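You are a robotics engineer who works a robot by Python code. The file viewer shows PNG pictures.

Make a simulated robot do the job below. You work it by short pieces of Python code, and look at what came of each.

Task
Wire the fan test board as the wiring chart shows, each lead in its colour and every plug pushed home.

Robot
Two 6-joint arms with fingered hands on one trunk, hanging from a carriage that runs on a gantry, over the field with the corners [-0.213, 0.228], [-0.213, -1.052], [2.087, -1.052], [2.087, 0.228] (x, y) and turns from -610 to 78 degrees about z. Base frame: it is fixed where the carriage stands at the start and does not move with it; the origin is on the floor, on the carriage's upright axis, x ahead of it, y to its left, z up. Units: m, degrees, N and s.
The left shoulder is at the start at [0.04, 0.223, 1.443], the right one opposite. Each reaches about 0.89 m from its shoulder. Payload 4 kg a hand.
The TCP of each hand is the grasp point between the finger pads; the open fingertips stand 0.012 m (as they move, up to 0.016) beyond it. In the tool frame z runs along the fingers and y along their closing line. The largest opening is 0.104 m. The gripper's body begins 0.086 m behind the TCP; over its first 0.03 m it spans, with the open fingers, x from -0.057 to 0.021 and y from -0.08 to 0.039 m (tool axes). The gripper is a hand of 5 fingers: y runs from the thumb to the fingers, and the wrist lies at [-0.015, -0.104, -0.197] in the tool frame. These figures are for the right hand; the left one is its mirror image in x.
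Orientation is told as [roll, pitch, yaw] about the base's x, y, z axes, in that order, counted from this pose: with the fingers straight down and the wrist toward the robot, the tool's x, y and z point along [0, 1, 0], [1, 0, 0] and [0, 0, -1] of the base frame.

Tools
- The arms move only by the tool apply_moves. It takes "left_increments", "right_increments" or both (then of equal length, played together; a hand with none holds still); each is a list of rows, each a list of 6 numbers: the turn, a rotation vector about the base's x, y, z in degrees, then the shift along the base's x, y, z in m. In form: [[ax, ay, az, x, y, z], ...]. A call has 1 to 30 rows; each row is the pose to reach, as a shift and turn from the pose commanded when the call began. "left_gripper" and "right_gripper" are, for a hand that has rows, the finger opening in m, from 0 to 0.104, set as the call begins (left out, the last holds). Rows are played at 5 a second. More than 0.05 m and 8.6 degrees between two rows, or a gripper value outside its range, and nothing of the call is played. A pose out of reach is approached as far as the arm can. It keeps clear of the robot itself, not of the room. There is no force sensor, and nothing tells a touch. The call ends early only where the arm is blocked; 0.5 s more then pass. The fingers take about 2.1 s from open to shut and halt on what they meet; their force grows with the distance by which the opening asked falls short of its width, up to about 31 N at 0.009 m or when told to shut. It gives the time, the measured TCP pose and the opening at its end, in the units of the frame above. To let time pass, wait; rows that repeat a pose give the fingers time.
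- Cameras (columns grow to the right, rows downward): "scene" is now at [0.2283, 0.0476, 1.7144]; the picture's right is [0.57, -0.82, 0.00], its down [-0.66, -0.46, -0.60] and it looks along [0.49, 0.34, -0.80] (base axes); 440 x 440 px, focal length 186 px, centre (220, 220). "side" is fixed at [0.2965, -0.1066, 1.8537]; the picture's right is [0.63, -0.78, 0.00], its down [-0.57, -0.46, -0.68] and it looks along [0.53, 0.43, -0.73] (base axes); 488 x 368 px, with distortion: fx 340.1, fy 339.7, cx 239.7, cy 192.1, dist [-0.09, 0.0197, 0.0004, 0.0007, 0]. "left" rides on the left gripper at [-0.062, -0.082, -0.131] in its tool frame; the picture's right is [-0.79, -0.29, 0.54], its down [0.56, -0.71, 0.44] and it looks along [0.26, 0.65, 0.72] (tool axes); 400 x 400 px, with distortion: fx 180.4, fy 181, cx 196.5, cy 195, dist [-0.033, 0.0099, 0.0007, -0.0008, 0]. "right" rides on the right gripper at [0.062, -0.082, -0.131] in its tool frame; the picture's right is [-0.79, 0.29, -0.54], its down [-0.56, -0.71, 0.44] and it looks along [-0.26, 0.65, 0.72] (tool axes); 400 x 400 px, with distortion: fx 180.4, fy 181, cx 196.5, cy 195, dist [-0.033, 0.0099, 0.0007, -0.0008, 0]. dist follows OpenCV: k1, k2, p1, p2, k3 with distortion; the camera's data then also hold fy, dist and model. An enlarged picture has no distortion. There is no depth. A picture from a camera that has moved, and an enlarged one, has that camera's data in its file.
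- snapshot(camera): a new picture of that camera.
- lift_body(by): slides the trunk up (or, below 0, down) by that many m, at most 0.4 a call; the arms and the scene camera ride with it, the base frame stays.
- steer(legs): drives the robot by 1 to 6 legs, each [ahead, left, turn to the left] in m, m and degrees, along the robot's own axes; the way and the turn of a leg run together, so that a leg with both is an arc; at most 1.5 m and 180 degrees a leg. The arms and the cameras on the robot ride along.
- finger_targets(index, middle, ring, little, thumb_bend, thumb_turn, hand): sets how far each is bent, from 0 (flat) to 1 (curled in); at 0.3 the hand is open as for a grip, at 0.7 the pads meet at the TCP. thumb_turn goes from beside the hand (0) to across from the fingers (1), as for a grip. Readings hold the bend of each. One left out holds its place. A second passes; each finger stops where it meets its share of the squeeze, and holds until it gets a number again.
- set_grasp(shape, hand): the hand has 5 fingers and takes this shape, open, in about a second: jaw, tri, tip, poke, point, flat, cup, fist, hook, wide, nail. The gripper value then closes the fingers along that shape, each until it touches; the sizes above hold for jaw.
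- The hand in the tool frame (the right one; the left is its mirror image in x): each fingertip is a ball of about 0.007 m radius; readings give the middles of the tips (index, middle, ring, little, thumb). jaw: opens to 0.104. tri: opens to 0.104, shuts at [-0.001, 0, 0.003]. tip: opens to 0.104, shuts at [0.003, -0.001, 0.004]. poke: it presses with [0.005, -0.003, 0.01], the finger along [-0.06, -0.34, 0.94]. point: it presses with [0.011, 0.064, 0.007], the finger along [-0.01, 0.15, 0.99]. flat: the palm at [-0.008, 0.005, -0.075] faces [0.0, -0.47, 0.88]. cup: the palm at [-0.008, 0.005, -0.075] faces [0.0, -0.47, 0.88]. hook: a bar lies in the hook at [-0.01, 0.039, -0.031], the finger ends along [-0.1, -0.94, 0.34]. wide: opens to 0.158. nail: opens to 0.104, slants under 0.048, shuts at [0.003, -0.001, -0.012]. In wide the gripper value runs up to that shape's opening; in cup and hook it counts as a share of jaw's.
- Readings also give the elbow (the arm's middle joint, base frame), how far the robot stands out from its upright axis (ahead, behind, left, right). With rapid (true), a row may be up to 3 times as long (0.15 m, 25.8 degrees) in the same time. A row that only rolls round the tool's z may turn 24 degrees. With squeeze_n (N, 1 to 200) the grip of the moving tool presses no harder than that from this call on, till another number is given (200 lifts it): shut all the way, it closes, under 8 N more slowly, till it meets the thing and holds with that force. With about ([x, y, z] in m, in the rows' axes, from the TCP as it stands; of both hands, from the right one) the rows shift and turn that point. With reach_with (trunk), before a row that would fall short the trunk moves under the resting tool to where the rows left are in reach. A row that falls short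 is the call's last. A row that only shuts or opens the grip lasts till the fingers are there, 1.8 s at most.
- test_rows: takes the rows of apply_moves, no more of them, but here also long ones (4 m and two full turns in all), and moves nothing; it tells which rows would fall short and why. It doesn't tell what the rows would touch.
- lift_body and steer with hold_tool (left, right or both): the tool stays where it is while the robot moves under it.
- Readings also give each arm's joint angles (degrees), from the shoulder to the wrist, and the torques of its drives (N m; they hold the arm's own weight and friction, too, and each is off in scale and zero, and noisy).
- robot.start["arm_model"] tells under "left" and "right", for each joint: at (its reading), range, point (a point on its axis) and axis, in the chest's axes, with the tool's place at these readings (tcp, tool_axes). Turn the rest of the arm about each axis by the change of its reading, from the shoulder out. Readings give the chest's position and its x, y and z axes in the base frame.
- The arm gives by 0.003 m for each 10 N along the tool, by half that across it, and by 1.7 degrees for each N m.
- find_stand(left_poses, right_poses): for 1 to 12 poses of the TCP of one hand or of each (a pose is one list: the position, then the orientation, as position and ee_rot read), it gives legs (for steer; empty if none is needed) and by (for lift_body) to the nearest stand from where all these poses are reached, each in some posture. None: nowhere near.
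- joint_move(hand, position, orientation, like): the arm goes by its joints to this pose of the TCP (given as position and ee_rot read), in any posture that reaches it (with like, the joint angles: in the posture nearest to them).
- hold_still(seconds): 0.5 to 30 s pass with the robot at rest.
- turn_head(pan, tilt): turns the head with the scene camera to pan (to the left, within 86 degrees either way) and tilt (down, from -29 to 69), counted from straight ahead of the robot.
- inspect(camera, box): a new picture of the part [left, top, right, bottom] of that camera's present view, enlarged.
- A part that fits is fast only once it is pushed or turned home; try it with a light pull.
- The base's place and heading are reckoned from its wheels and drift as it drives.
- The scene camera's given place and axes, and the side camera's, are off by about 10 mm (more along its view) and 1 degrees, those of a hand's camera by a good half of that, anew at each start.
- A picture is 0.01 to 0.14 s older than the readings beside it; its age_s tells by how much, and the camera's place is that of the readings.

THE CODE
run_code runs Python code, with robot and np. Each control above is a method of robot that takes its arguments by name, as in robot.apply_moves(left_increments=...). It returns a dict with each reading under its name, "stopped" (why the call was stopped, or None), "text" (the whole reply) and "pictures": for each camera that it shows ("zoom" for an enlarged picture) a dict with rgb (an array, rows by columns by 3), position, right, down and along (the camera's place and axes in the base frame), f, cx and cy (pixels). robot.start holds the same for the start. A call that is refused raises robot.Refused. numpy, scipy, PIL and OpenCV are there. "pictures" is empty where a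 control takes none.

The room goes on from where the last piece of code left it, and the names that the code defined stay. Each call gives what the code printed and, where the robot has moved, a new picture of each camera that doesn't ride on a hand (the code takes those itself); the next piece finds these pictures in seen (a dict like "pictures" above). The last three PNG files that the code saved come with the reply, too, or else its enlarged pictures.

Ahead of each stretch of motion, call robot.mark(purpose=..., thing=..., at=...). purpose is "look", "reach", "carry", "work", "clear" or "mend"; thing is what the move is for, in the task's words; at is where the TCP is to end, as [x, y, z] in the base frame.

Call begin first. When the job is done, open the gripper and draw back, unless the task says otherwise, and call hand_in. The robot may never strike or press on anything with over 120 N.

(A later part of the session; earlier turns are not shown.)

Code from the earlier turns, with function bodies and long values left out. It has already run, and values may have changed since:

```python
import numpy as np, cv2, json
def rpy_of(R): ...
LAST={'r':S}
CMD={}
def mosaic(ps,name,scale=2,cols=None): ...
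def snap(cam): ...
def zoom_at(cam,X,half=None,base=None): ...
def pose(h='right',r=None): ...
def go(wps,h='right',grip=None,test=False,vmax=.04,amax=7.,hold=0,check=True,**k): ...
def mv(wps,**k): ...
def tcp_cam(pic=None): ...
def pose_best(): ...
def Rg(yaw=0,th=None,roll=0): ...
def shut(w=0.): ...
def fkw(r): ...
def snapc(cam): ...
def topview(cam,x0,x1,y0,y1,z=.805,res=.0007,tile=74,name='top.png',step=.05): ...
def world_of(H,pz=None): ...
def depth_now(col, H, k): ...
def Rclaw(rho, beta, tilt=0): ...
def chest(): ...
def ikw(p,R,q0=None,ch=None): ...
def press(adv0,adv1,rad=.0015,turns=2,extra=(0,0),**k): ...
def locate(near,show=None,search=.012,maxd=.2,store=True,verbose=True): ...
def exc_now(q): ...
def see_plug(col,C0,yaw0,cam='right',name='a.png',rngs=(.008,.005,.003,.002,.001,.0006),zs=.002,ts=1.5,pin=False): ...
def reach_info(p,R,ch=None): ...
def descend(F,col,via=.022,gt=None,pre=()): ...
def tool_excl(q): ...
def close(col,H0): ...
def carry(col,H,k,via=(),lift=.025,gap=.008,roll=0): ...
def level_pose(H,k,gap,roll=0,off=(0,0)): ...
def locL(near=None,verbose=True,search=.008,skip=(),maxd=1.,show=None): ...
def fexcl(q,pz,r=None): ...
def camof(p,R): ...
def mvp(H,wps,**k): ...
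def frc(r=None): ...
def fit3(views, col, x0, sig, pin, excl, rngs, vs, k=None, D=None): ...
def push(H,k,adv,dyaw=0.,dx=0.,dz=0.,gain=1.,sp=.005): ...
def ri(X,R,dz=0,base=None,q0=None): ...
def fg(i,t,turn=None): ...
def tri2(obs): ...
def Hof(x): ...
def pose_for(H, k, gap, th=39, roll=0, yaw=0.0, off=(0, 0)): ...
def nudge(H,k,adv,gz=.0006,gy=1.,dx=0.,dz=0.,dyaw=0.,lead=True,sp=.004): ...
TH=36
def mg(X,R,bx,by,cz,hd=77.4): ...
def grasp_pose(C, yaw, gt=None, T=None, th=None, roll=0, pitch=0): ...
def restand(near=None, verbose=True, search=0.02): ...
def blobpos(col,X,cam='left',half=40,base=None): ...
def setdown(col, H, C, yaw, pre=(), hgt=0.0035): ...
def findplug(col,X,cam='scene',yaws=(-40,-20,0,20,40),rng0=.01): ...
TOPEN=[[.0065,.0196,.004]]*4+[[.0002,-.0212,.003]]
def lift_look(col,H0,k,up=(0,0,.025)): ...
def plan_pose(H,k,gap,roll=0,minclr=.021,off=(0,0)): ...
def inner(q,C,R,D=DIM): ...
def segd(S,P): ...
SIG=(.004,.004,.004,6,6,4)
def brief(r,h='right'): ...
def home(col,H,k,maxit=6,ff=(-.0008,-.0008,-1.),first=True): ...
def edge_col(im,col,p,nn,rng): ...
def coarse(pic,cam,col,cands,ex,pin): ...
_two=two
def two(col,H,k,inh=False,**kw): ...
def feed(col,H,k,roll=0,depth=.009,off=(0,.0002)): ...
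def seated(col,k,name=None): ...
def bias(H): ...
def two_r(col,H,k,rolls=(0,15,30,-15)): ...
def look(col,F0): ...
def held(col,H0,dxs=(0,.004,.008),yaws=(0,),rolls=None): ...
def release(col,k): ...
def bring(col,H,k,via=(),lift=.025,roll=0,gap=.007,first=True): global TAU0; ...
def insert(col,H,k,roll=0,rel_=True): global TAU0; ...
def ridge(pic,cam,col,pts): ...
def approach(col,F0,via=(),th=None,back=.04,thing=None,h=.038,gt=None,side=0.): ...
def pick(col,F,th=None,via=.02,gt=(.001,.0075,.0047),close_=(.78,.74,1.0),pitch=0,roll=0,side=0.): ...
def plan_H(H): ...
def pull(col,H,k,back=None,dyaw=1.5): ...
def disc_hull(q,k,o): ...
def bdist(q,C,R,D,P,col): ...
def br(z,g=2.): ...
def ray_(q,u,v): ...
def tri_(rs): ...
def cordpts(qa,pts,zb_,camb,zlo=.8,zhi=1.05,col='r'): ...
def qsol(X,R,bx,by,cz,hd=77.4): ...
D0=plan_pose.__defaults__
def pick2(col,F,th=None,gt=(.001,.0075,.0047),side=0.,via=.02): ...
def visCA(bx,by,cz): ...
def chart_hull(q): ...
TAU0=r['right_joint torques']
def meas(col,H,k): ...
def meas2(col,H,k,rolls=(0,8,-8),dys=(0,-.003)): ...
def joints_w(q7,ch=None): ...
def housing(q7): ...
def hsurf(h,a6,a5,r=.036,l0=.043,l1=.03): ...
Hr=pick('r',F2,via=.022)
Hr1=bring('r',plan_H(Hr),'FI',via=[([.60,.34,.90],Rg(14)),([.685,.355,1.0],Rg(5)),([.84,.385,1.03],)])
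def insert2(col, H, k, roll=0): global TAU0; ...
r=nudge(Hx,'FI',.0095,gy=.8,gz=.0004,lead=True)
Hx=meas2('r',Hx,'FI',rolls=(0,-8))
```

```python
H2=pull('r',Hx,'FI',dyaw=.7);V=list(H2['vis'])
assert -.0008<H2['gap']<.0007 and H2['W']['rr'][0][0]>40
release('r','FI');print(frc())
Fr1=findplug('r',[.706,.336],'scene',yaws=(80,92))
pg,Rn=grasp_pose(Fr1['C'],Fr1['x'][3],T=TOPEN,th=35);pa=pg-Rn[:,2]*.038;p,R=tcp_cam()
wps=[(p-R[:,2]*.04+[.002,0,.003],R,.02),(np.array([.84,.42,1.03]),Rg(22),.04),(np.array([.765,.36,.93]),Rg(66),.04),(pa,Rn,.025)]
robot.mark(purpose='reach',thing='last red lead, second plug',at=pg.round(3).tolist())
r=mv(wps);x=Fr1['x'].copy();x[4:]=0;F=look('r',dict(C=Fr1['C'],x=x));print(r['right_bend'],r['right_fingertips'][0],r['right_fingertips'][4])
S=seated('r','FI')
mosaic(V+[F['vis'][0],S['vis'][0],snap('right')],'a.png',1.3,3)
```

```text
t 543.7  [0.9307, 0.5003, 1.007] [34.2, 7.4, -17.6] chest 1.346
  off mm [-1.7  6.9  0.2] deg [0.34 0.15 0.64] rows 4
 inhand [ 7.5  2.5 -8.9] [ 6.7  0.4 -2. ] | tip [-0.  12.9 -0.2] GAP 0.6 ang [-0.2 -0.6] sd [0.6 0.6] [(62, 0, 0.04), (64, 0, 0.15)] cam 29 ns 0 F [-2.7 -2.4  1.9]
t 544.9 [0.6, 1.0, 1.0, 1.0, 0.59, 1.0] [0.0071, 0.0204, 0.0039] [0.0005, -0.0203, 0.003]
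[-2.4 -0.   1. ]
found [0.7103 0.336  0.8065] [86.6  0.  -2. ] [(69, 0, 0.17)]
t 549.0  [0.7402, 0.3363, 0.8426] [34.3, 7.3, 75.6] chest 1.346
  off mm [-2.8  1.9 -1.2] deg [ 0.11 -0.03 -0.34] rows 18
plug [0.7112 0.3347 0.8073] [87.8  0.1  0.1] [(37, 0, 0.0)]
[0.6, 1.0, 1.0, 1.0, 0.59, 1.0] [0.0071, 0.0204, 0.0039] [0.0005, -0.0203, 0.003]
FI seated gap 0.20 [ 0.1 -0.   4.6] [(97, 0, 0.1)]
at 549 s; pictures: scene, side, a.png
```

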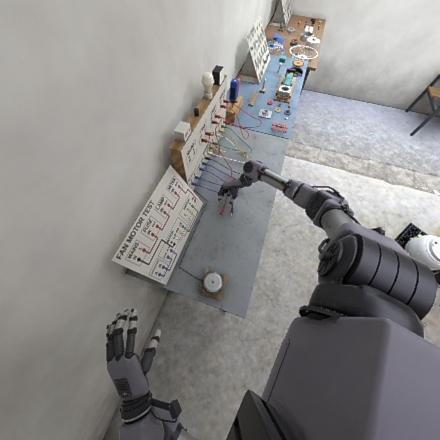

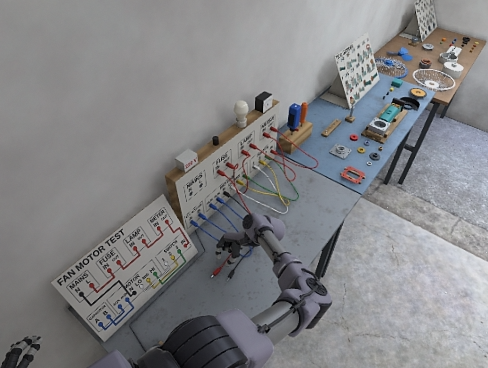

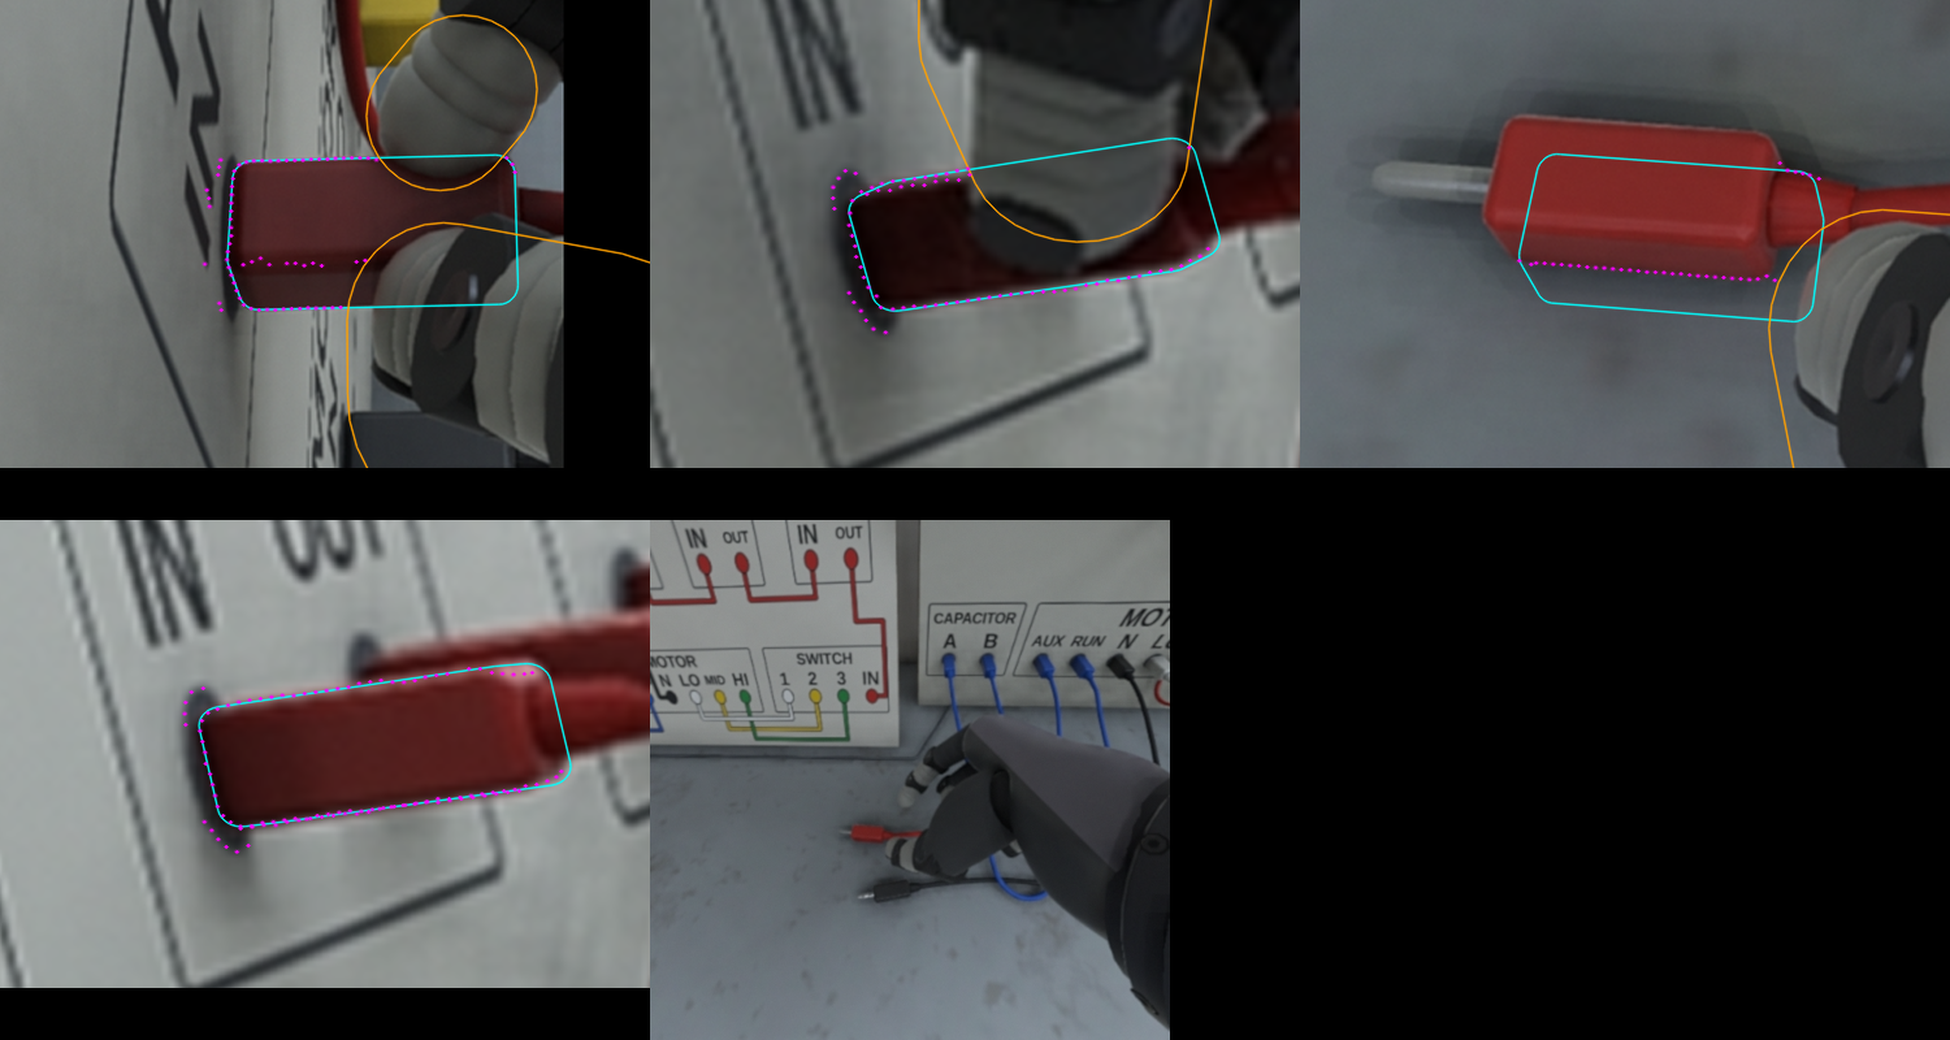

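```python
import inspect as _ins
F=look('r',dict(C=np.array([.707,.338,.8058]),x=np.array([.707,.338,.8058,88,0,0])))
print(F)
```

```text
plug [0.7067 0.339  0.806 ] [86.9 -1.8 -0.3] [(119, 0, 0.02)]
{'score': 114.13121252985277, 'x': array([ 0.70665334,  0.33904732,  0.80604716, 86.89303741, -1.75900367,
       -0.29104991]), 'C': array([0.70665334, 0.33904732, 0.80604716]), 'R': array([[ 0.05404376, -0.99805956, -0.03092539],
       [ 0.99852566,  0.05417461, -0.00340861],
       [ 0.00507736, -0.03069558,  0.99951588]]), 'vis': [array([[[ 97, 105, 109],
        [ 96, 104, 109],
        [ 96, 104, 109],
        ...,
        [ 79,  86,  90],
        [ 79,  86,  89],
        [ 79,  86,  89]],

       [[ 99, 105, 109],
        [ 97, 105, 109],
        [ 96, 104, 109],
        ...,
        [ 79,  85,  89],
        [ 78,  85,  89],
        [ 79,  86,  90]],

       [[ 98, 106, 110],
        [ 98, 106, 110],
        [ 97, 105, 109],
        ...,
        [ 80,  86,  90],
        [ 80,  86,  90],
        [ 80,  86,  90]],

       ...,

       [[ 98, 106, 111],
        [ 98, 106, 111],
        [ 97, 107, 111],
        ...,
        [ 36,  36,  38],
        [ 37,  36,  38],
        [ 36,  36,  37]],

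       [[ 98, 107, 112],
        [ 98, 107, 112],
        [ 97, 107, 111],
        ...,
        [ 36,  36,  38],
        [ 36,  36,  38],
        [ 36,  36,  37]],

       [[ 98, 108, 112],
        [ 98, 108, 112],
        [ 98, 108, 112],
        ...,
        [ 37,  37,  39],
        [ 36,  37,  39],
        [ 35,  36,  38]]], shape=(360, 500, 3), dtype=uint8)], 'rr': [(119, 0, 0.02)], 'sd': array([1.98911919e-04, 2.61402609e-04, 6.32457304e-04, 3.97337172e-01,
       1.00630585e+00, 6.68809300e-01]), 'tip': array([0.67939584, 0.34052685, 0.80520885]), 'off': array([[ 8.66643880e-09, -2.62460557e-08, -6.17961132e-07]])}
at 549 s; pictures: 4723_zoom.png
```

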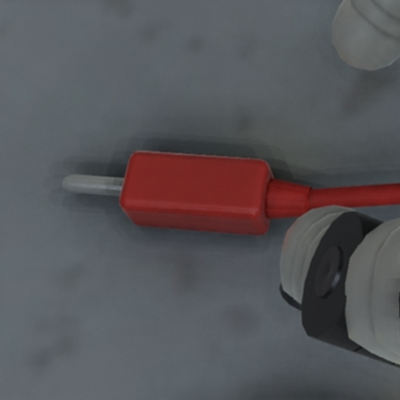

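```python
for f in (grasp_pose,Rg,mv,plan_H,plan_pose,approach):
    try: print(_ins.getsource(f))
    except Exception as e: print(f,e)
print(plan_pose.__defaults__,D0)
pg,Rn=grasp_pose(F['C'],F['x'][3],(.001,.0075,.0047));print(pg,rpy_of(Rn),pose()[0],rpy_of(pose()[1]))
mosaic([snap('side'),snap('scene'),snap('right')],'a.png',1.3)
mosaic([F['vis'][0]],'b.png',1.2)
```

```text
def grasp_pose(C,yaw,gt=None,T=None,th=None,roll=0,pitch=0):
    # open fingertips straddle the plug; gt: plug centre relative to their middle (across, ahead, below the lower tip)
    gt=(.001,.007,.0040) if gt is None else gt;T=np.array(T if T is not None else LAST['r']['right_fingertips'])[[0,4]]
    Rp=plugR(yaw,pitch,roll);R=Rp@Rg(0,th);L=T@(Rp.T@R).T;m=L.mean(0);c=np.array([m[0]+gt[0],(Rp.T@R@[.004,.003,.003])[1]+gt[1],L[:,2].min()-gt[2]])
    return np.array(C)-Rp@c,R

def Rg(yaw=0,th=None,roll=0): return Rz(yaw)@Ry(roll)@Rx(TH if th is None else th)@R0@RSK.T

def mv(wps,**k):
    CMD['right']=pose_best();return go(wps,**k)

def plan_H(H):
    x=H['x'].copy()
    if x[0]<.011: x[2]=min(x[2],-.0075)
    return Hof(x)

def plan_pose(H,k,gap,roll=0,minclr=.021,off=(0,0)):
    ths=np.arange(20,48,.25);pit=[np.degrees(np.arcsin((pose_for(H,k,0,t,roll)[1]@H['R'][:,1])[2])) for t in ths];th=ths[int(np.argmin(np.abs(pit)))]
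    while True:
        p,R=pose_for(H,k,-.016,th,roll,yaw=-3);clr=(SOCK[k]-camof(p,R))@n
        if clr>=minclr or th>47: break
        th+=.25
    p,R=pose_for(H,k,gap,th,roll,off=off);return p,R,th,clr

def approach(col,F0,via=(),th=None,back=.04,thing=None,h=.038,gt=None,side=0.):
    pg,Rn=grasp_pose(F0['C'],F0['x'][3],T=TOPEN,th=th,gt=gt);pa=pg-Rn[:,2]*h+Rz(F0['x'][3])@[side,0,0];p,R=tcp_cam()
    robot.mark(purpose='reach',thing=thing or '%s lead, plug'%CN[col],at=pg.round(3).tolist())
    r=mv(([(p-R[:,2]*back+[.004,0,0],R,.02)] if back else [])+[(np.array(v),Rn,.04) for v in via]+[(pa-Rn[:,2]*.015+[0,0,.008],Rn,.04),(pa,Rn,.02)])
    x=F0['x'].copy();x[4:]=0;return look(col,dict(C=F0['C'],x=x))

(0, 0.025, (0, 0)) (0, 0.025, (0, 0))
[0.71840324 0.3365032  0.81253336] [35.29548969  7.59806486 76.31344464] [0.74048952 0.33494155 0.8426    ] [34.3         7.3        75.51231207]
at 549 s; pictures: a.png, b.png
```

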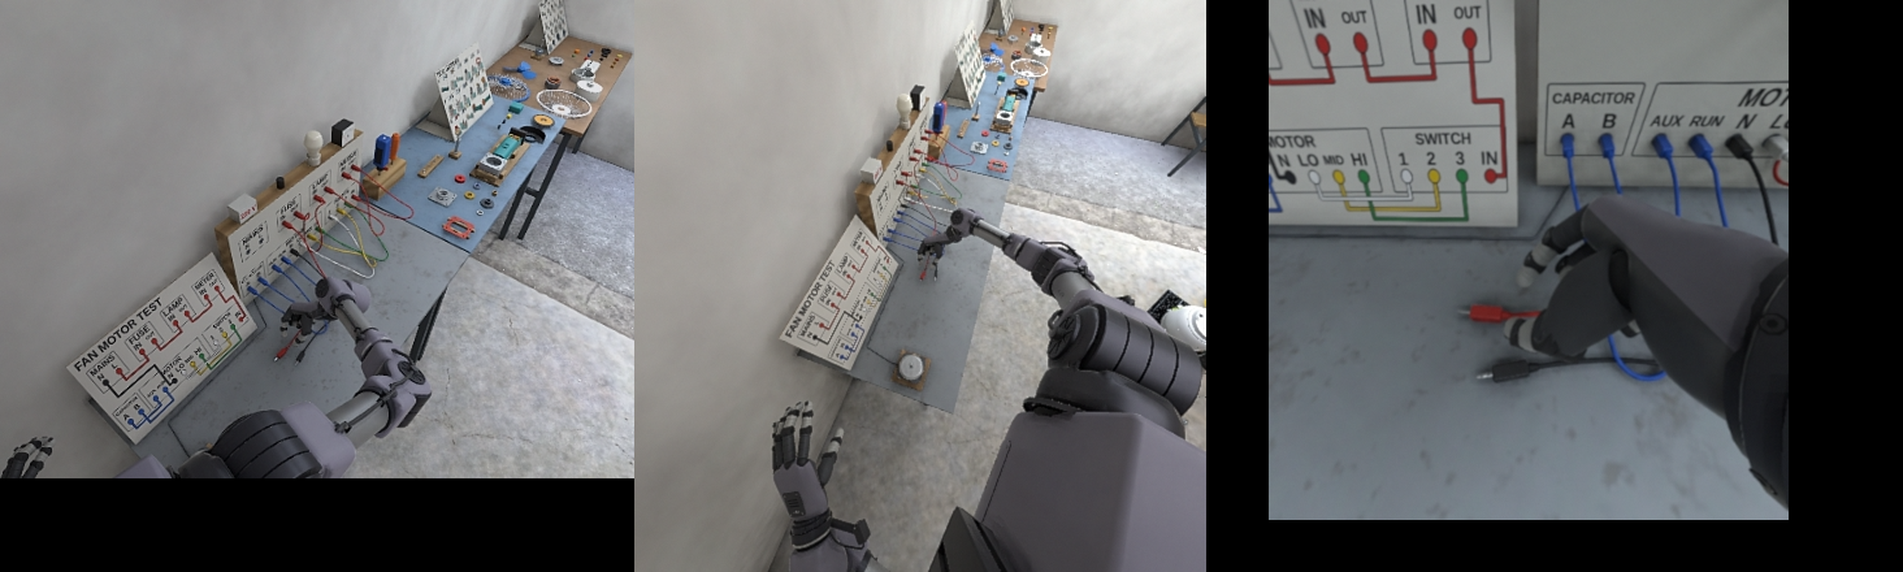

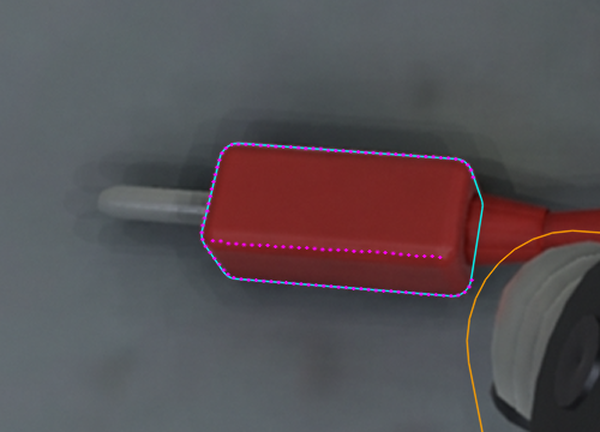

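```python
print(TH)
H=pick('r',F)
mosaic([H['vis'][0],snap('right'),zoom_at('side',np.array([.75,.34,.82]))],'a.png',1.3)
```

```text
36
t 550.3  [0.7182, 0.3362, 0.8134] [35.3, 7.9, 76.4] chest 1.346
  off mm [ 0.1 -1.6  0.9] deg [-0.29  0.08 -0.  ] rows 4
open [ 0.8  5.7 -8.1] [-0.2 -1.6 -0.7] [(118, 42, 0.02)]
t 551.4 [0.65, 1.0, 1.0, 1.0, 0.7, 1.0] [0.0076, 0.0148, 0.0036] [-0.0002, -0.0056, 0.0021]
held [ 5.4  4.7 -7.9] [ 6.8  1.1 -5.2] [(72, 44, 0.02)]
at 551 s; pictures: scene, side, a.png
```

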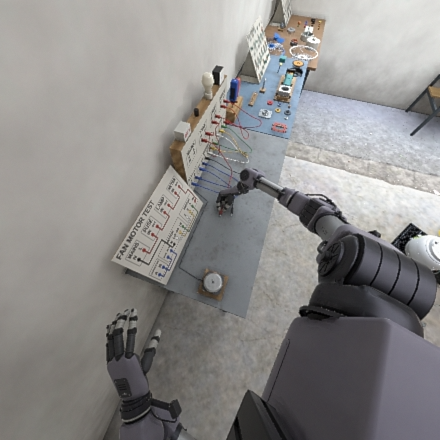

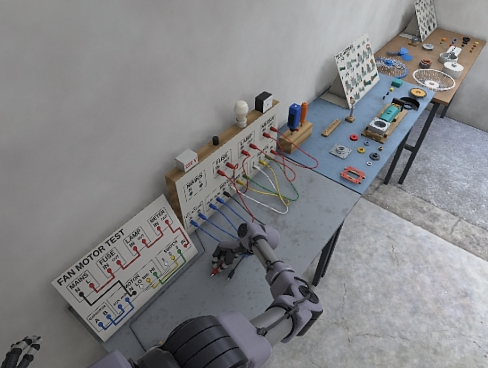

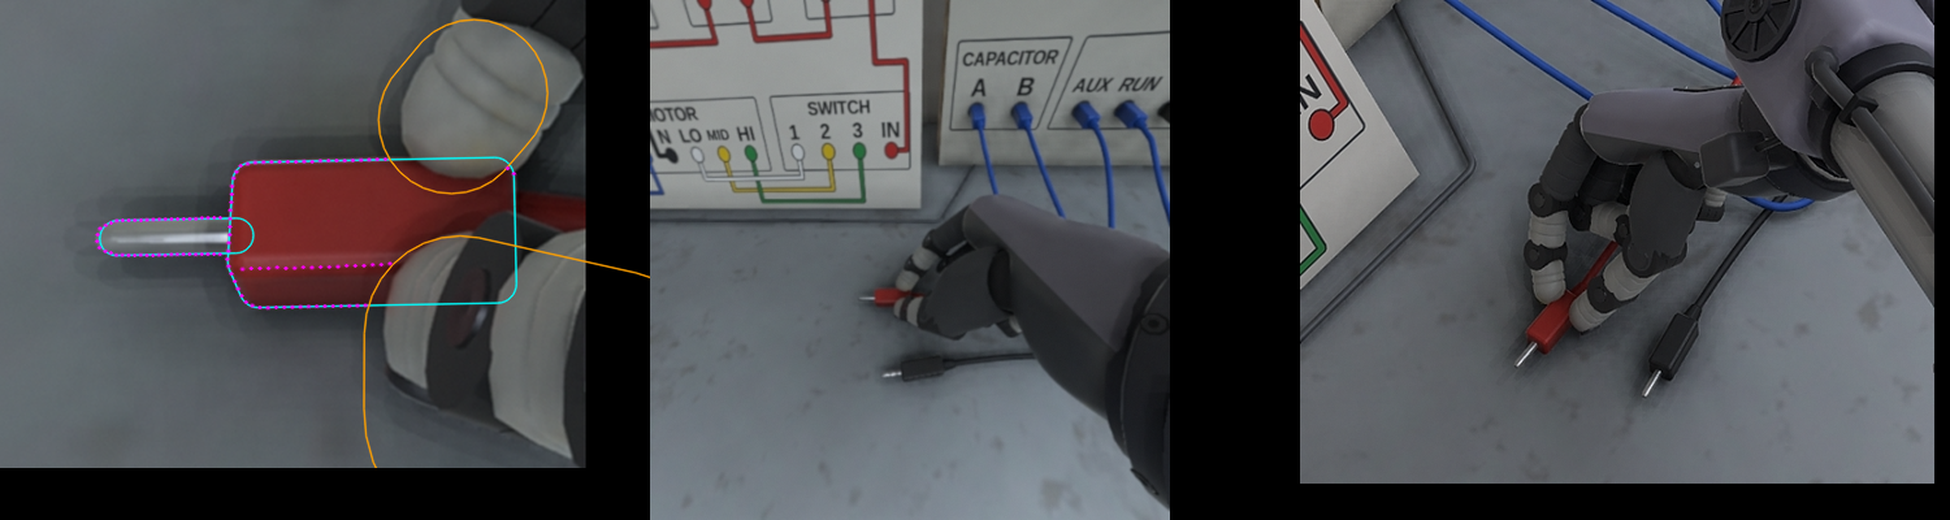

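```python
plan_pose.__defaults__=(0,.019,(0,0))
pa,Ra,th,clr=plan_pose(plan_H(H),'ML',.007);print(pa,th,clr)
H1=bring('r',plan_H(H),'ML',via=[([.74,.345,.90],Rg(62)),([.80,.39,.985],Rg(18))])
mosaic(list(H1['vis'])+[snap('right')],'a.png',1.2)
```

```text
[0.84309551 0.47837177 1.00679409] 34.75 0.02115881713356876
th 34.75 clr 21 [ 34.   7. -18.]
t 555.5  [0.8383, 0.4791, 1.005] [34.1, 7.6, -17.4] chest 1.346
  off mm [-4.3 -0.8 -1.8] deg [0.11 0.21 0.03] rows 18
held [ 4.9  4.  -6.3] [ 6.1  1.  -6.3] [(66, 44, 0.04)]
 inhand [ 6.1  4.6 -8.9] [ 5.3 -0.8 -2.5] | tip [-3.  -5.2 -2.4] GAP 18.7 ang [-1.3 -1.9] sd [0.3 0.4] [(61, 44, 0.01), (67, 26, 0.1)] cam 47 ns 2 F [0. 0. 0.]
at 556 s; pictures: scene, side, a.png
```

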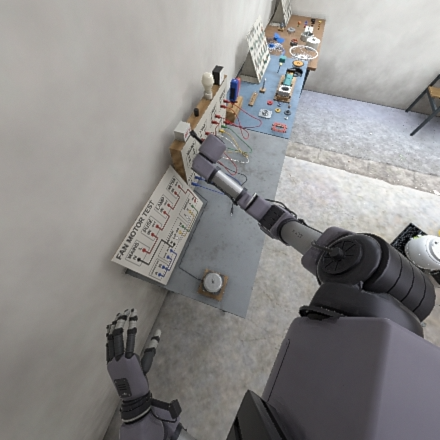

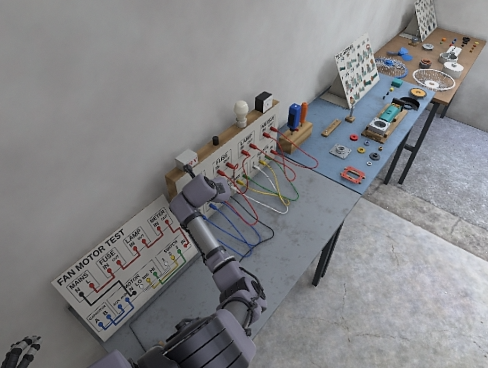

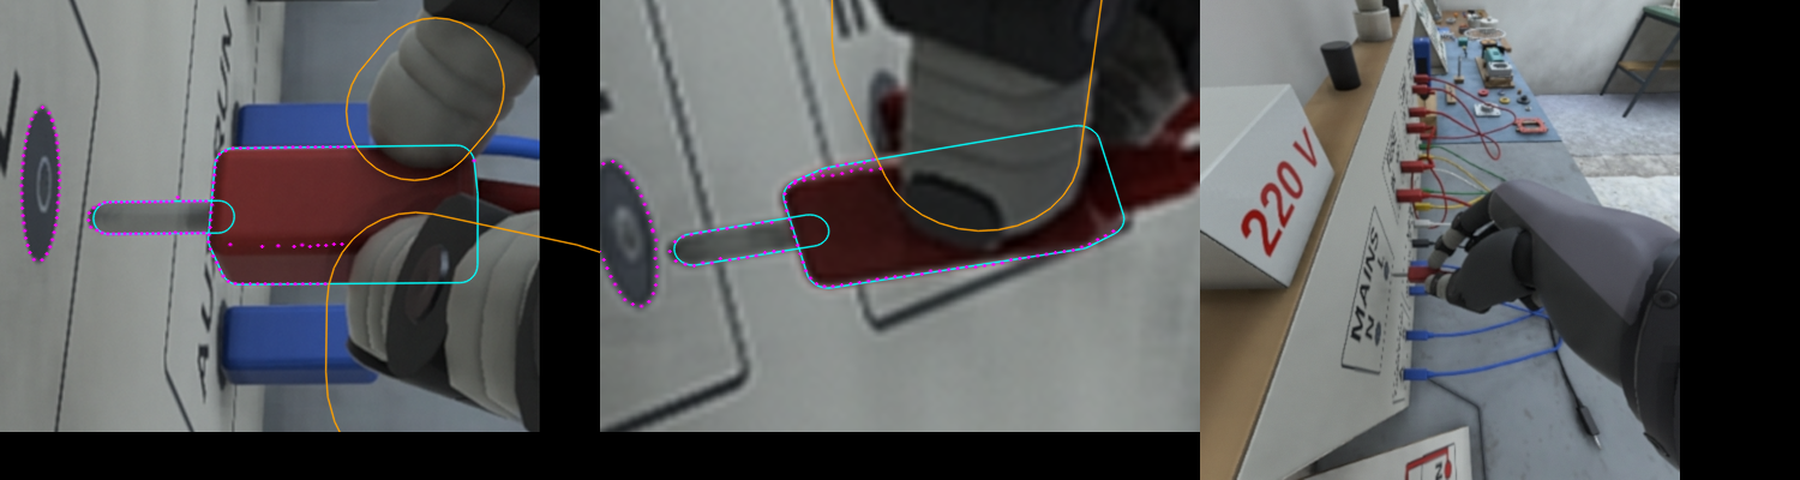

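```python
H1b=two_r('r',H1,'ML',rolls=(0,6,-6,12))
mosaic(list(H1b['vis']),'a.png',1.6)
```

```text
 inhand [ 6.1  4.6 -8.9] [ 5.3 -0.8 -2.3] | tip [-3.  -5.2 -2.5] GAP 18.7 ang [-1.3 -1.9] sd [0.3 0.4] [(58, 44, 0.03), (68, 26, 0.1)] cam 47 ns 2 F [0. 0. 0.]
at 556 s; pictures: a.png
```

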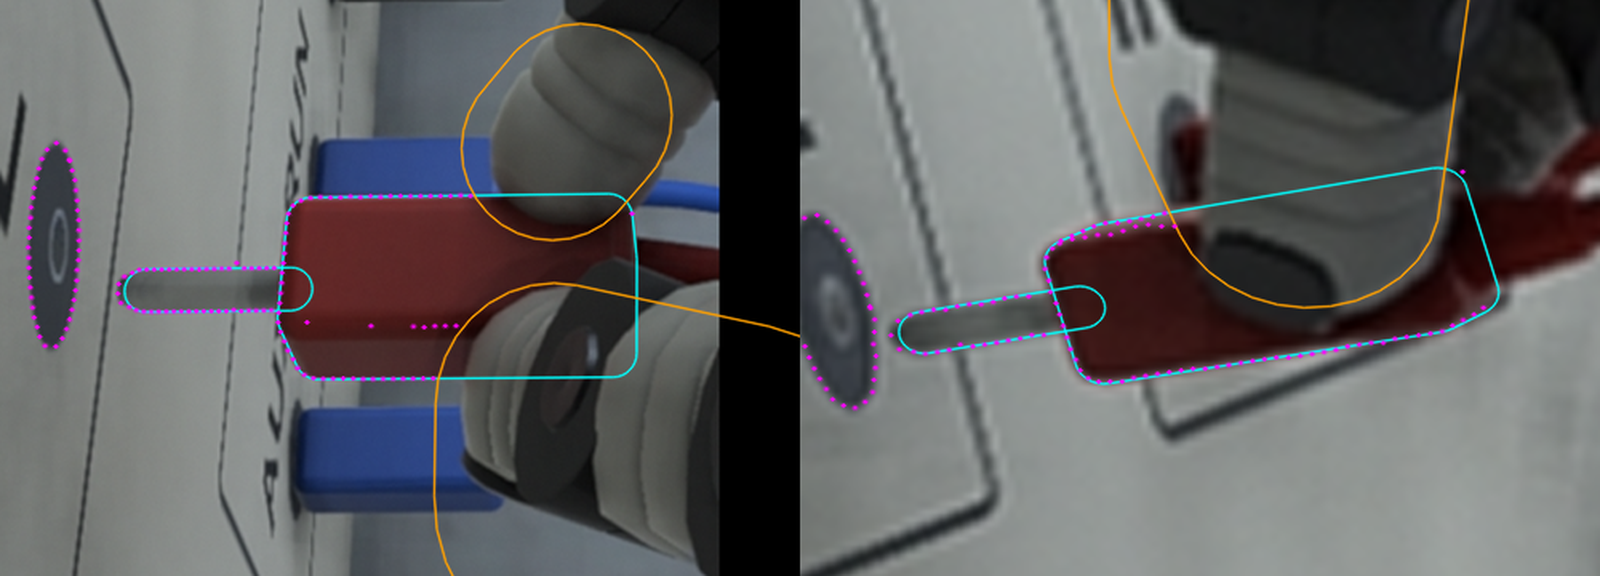

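```python
Hx,ok=insert2('r',H1,'ML');print(ok)
```

```text
t 557.1  [0.8441, 0.492, 1.0059] [35.5, 7.4, -16.2] chest 1.347
  off mm [ 1.9 -3.6 -1.6] deg [-0.61 -0.17 -0.42] rows 6
 inhand [ 5.9  4.  -9.2] [ 8.  -0.3 -3.4] | tip [-0.2  7.1  0.1] GAP 6.4 ang [2.4 0.1] sd [0.5 0.5] [(63, 0, 0.04), (64, 0, 0.13)] cam 42 ns 2 F [ 2.6  5.9 -1.8]
t 558.5  [0.8422, 0.4996, 1.0052] [35.5, 7.4, -19.7] chest 1.346
  off mm [ 1.7 -7.2 -1.8] deg [-0.26  0.02 -0.26] rows 6
 inhand [ 6.4  2.7 -8.6] [ 9.5  1.2 -5.2] | tip [-0.1 13.5  0.3] GAP 0.0 ang [0.4 1.4] sd [0.6 0.6] [(58, 0, 0.03), (66, 0, 0.12)] cam 29 ns 0 F [-0.1 11.2 -2.3]
t 559.7  [0.8414, 0.4961, 1.006] [36.0, 7.5, -18.0] chest 1.346
  off mm [-1.2  4.8 -1.2] deg [0.39 0.11 0.07] rows 4
 inhand [ 6.6  4.8 -9.2] [ 6.4 -0.7 -4.1] | tip [ 0.2 13.5  0.1] GAP -0.0 ang [-1.1 -0. ] sd [0.6 0.5] [(63, 0, 0.03), (71, 0, 0.06)] cam 36 ns 0 F [-0.6 -3.5  1. ]
True
at 560 s; pictures: scene, side, a.png
```

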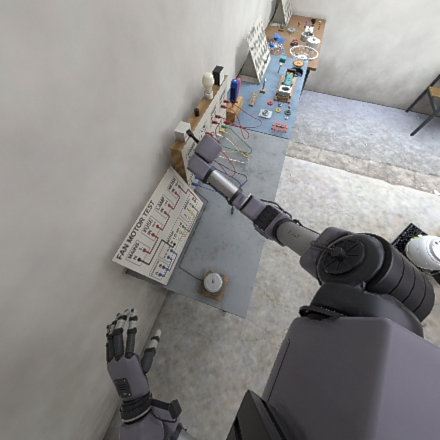

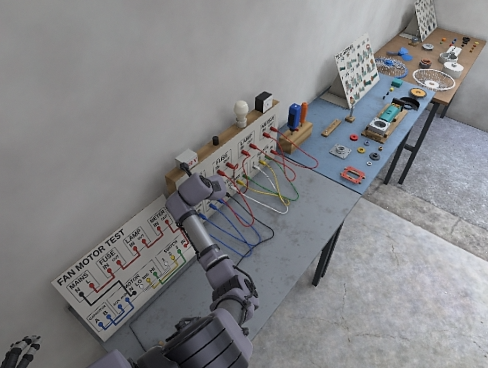

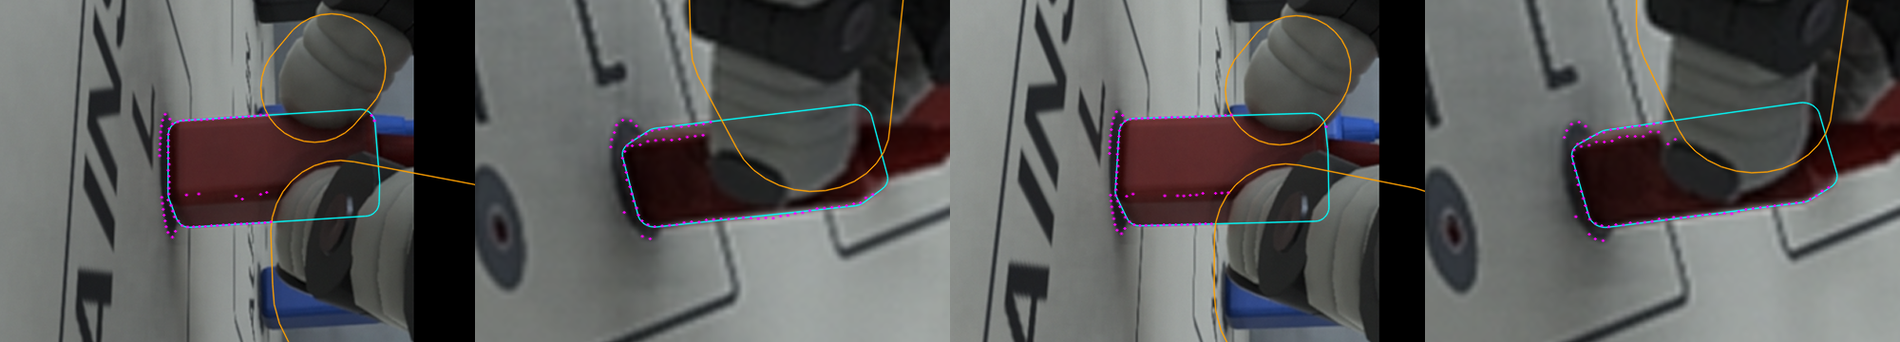

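```python
r=release('r','ML')
print(seated('r','ML'))
Fk=findplug('k',[.727,.29],cam='right',yaws=(80,100,120))
mosaic([Fk['vis'][0],snap('right'),zoom_at('side',np.array([.84,.33,.82]))],'a.png',1.3)
mosaic([zoom_at('scene',np.array([.78,.31,.81])),snap('left')],'b.png',1.6)
```

```text
t 560.9 [0.6, 1.0, 1.0, 1.0, 0.58, 1.0] [0.0068, 0.0205, 0.004] [0.0002, -0.0228, 0.0033]
ML seated gap -0.10 [0.1 0.2 0.1] [(86, 0, 0.06)]
{'score': 78.24469802832544, 'x': array([0.85092628, 0.51020508, 0.99930369, 0.06310987, 0.21182066,
       0.05974382]), 'C': array([0.85092628, 0.51020508, 0.99930369]), 'R': array([[ 0.99999885, -0.00110147,  0.0010468 ],
       [ 0.00110533,  0.99999256, -0.00369581],
       [-0.00104272,  0.00369696,  0.99999262]]), 'vis': [array([[[117, 121, 119],
        [118, 122, 120],
        [119, 123, 120],
        ...,
        [ 22,  21,  22],
        [ 22,  21,  22],
        [ 22,  21,  22]],

       [[117, 121, 119],
        [118, 122, 120],
        [119, 122, 120],
        ...,
        [ 22,  21,  21],
        [ 22,  21,  22],
        [ 22,  21,  22]],

       [[117, 121, 119],
        [118, 122, 120],
        [118, 122, 120],
        ...,
        [ 21,  20,  20],
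        [ 21,  20,  21],
        [ 21,  20,  21]],

       ...,

       [[118, 121, 117],
        [118, 121, 117],
        [118, 121, 116],
        ...,
        [157, 162, 159],
        [157, 162, 159],
        [157, 162, 159]],

       [[118, 121, 117],
        [118, 121, 117],
        [118, 121, 117],
        ...,
        [157, 162, 159],
        [157, 162, 159],
        [157, 162, 159]],

       [[118, 121, 117],
        [118, 121, 117],
        [118, 121, 117],
        ...,
        [157, 162, 159],
        [157, 162, 159],
        [157, 162, 159]]], shape=(360, 500, 3), dtype=uint8)], 'rr': [(86, 0, 0.06)], 'sd': array([4.04099245e-04, 2.25013257e-04, 1.10450750e-04, 1.47778754e+00,
       4.84075270e-01, 1.34658286e+00]), 'tip': array([0.8508962 , 0.53751537, 0.99940466]), 'off': array([[ 7.13572616e-06, -2.03743039e-05, -9.73429015e-07]])}
found [0.7319 0.293  0.8066] [ 1.019e+02 -1.000e-01 -3.000e+00] [(143, 0, 0.12)]
at 561 s; pictures: scene, side, a.png, b.png
```

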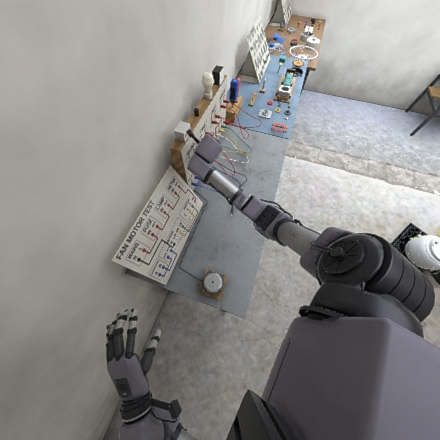

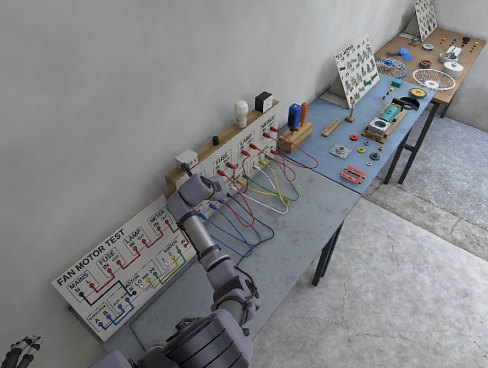

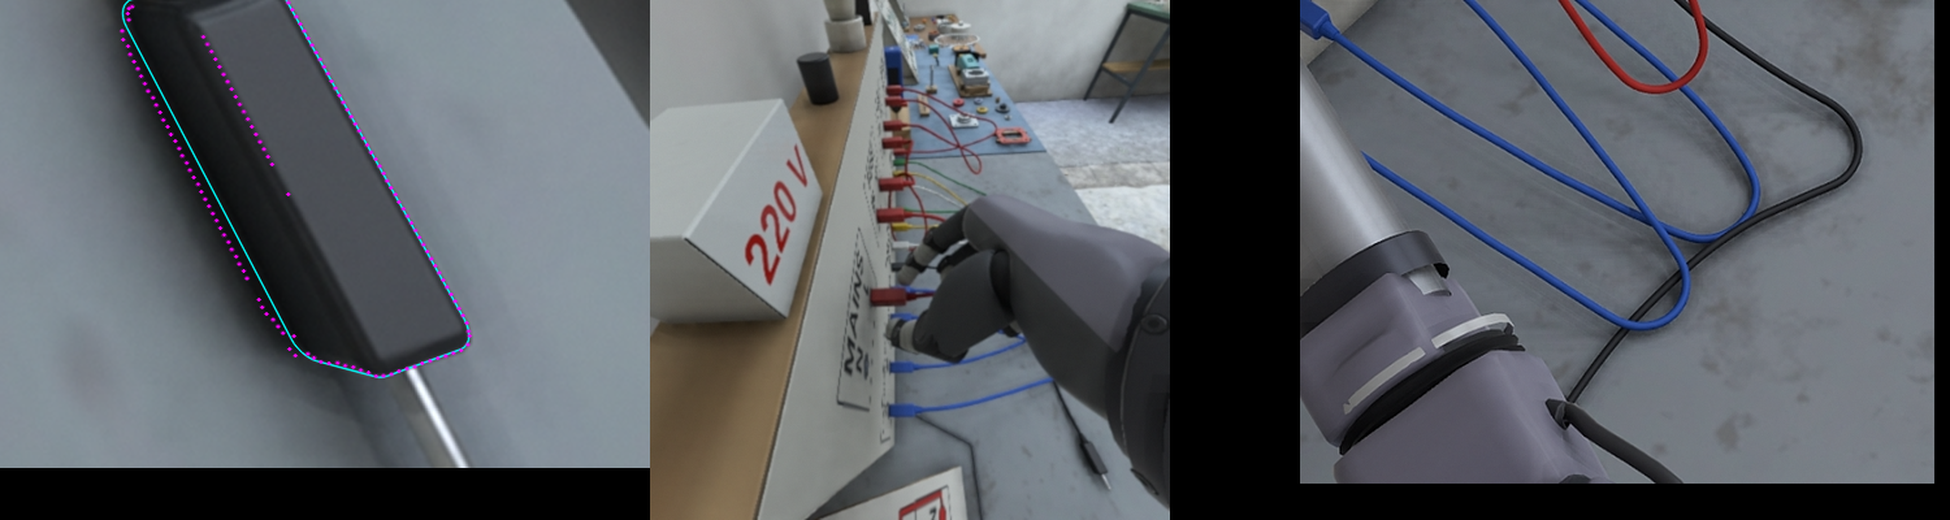

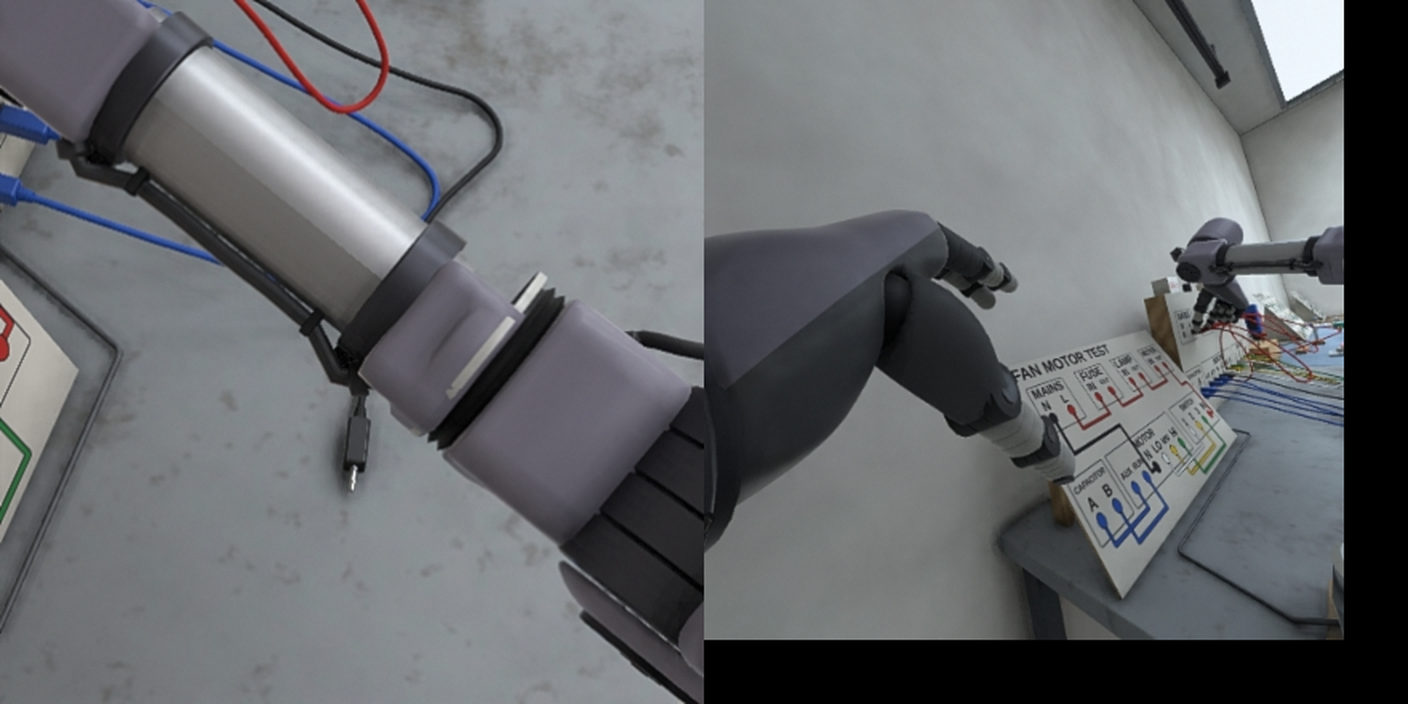

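```python
plan_pose.__defaults__=D0
Fs=findplug('k',[.730,.292],cam='scene',yaws=(90,100,110))
pg,Rn=grasp_pose(Fk['C'],Fk['x'][3],T=TOPEN,th=33);pa=pg-Rn[:,2]*.038;p,R=tcp_cam()
wp=[(p-R[:,2]*.04+[.002,0,0],R,.02),(np.array([.80,.385,1.02]),Rg(25),.04),(np.array([.775,.32,.92]),Rg(80,33),.04),(pa-Rn[:,2]*.015+[0,0,.008],Rn,.04),(pa,Rn,.02)]
CMD['right']=pose_best();print(go(wp,test=True))
mosaic([Fs['vis'][0]],'a.png',1)
```

```text
found [0.7305 0.2909 0.8065] [1.017e+02 1.000e-01 2.000e-01] [(70, 0, 0.06)]
("right hand would fall short: row 8, 9, 10, 11, 12, 13, 14, 15, 16, 17, 18, 19, 20 (row 8: the arm can't take that pose from this posture; short by 0.015 m and 6.0 degrees; another posture of the arm reaches the last pose; with reach_with the robot looks for a place from which the rows are in reach)\nright fingertips at the last pose, as now bent (base frame): [[0.754, 0.318, 0.842], [0.802, 0.303, 0.889], [0.82, 0.3, 0.885], [0.836, 0.298, 0.881], [0.761, 0.277, 0.845]]", 21)
at 561 s; pictures: scene, side, a.png
```

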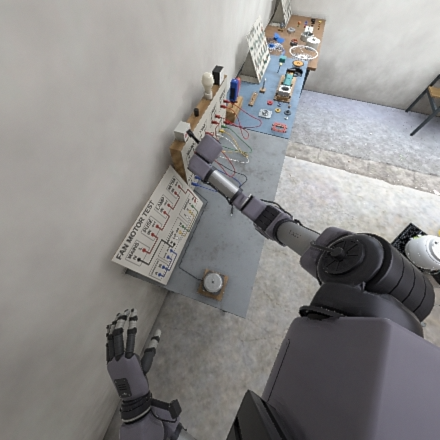

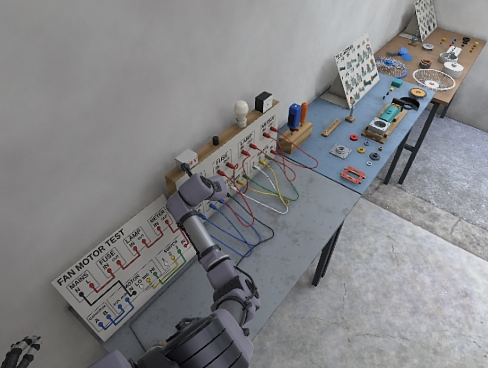

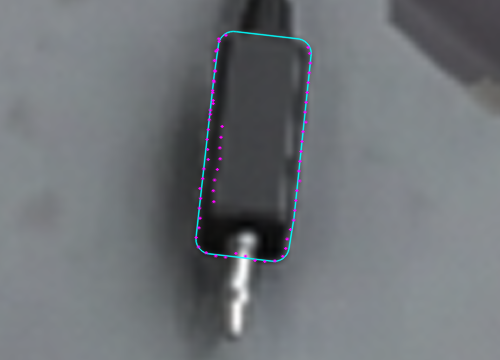

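```python
r=LAST['r'];print({k:v for k,v in r.items() if 'right' in k and ('joint' in k or 'elbow' in k)})
print([ (j['range']) for j in robot.start['arm_model']['right']['joints']] if 'joints' in robot.start['arm_model']['right'] else robot.start['arm_model']['right'])
def tst(mid):
    wp=[(p-R[:,2]*.04+[.002,0,0],R,.02)]+[(np.array(a),b,.04) for a,b in mid]+[(pa-Rn[:,2]*.015+[0,0,.008],Rn,.04),(pa,Rn,.02)]
    CMD['right']=pose_best();t=go(wp,test=True);print(t[0][:260],t[1]);return wp
w1=tst([([.80,.39,.985],Rg(18)),([.75,.345,.90],Rg(62))])
w2=tst([([.80,.39,1.0],Rg(10)),([.76,.32,.92],Rg(45))])
w3=tst([([.79,.37,.99],Rg(0)),([.76,.31,.90],Rg(30))])
mosaic([snap('side')],'a.png',1)
```

```text
{'right_joint angles': [22.8, 29.1, 0.0, 81.6, -5.0, -75.5, 105.3], 'right_joint torques': [10.25, 6.43, 0.82, 9.27, -1.3, 0.45, -0.11], 'right_elbow': [0.571, 0.1341, 1.0811]}
{'at': [26.64, -14.06, 0.0, 65.81, 162.87, 56.36, -172.46], 'range': [[-66.0, 170.0], [-23.0, 147.0], [0.0, 0.0], [2.0, 144.0], [-164.0, 164.0], [-115.0, 115.0], [-172.0, 172.0]], 'point': [[0.04, -0.1524, 0.0], [0.04, -0.223, 0.0], [0.0849, -0.1979, -0.0895], [0.2167, -0.1394, -0.2848], [0.3159, -0.1228, -0.309], [0.5186, -0.0398, -0.3027], [0.5517, -0.0402, -0.3466]], 'axis': [[0.0, -1.0, 0.0], [-0.8938, 0.0, -0.4484], [0.0, 0.0, 0.0], [0.1089, -0.97, -0.2171], [0.9936, 0.0995, 0.0538], [-0.0951, 0.9923, -0.0796], [0.6015, -0.0065, -0.7989]], 'slides': [False, False, False, False, False, False, False], 'tcp': [0.6231, -0.026, -0.5], 'tool_axes': [[0.0098, 1.0, -0.0007], [1.0, -0.0098, -0.0004], [-0.0004, -0.0007, -1.0]]}
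every row is in reach
right fingertips at the last pose, as now bent (base frame): [[0.754, 0.318, 0.842], [0.802, 0.303, 0.889], [0.82, 0.3, 0.885], [0.836, 0.298, 0.881], [0.761, 0.277, 0.845]] 21
right hand would fall short: row 8, 9 (row 8: the arm can't take that pose from this posture; short by 0.004 m and 1.0 degrees; another posture of the arm reaches the last pose; with reach_with the robot looks for a place from which the rows are in reach)
righ 21
every row is in reach
right fingertips at the last pose, as now bent (base frame): [[0.754, 0.318, 0.842], [0.802, 0.303, 0.889], [0.82, 0.3, 0.885], [0.836, 0.298, 0.881], [0.761, 0.277, 0.845]] 23
at 561 s; pictures: scene, side, a.png
```

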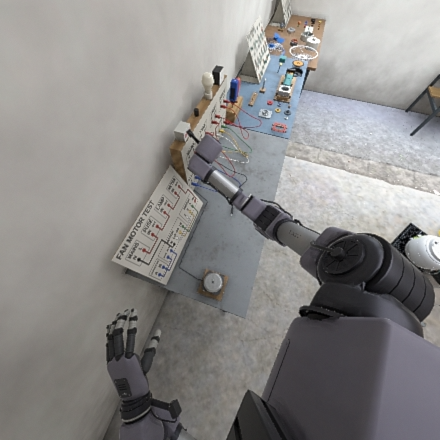

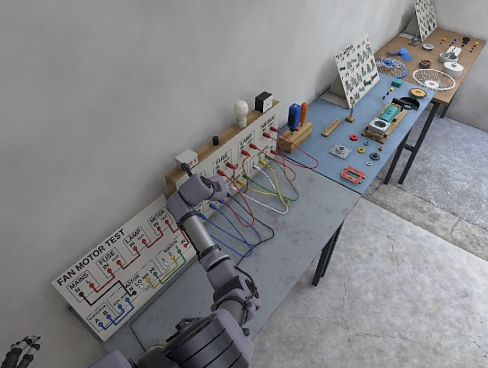

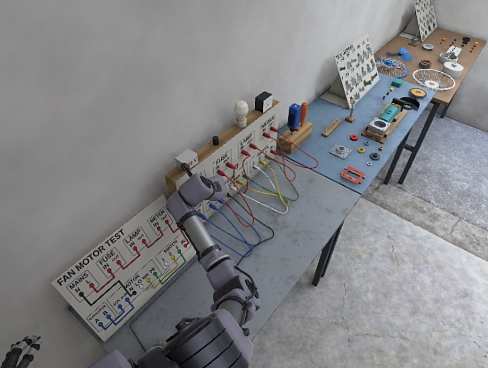

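```python
Ck=(Fk['C']+Fs['C'])/2;Ck[2]=.8058
pg,Rn=grasp_pose(Ck,101.8,T=TOPEN,th=33);pa=pg-Rn[:,2]*.038
wp=tst([([.792,.39,.985],Rg(18)),([.75,.335,.90],Rg(62))])
CMD['right']=pose_best()
if 'fall short' in go(wp,test=True)[0]: wp=tst([([.80,.39,.985],Rg(18)),([.75,.345,.90],Rg(62))])
robot.mark(purpose='reach',thing='black lead, plug',at=pg.round(3).tolist())
r=mv(wp)
F=look('k',dict(C=Ck,x=np.r_[Ck,101.8,0,0]))
mosaic([F['vis'][0],snap('right'),zoom_at('side',np.array([.84,.38,.88]))],'a.png',1.3)
```

```text
every row is in reach
right fingertips at the last pose, as now bent (base frame): [[0.753, 0.317, 0.842], [0.802, 0.302, 0.888], [0.819, 0.299, 0.885], [0.836, 0.296, 0.881], [0.761, 0.275, 0.844]] 21
t 565.6  [0.7613, 0.2973, 0.8433] [32.3, 6.9, 91.2] chest 1.347
  off mm [-1.3 -1.7 -0.7] deg [ 0.14 -0.02  0.27] rows 21
plug [0.7302 0.2926 0.8036] [ 1.018e+02  1.000e-01 -1.100e+00] [(118, 0, 0.03)]
at 566 s; pictures: scene, side, a.png
```

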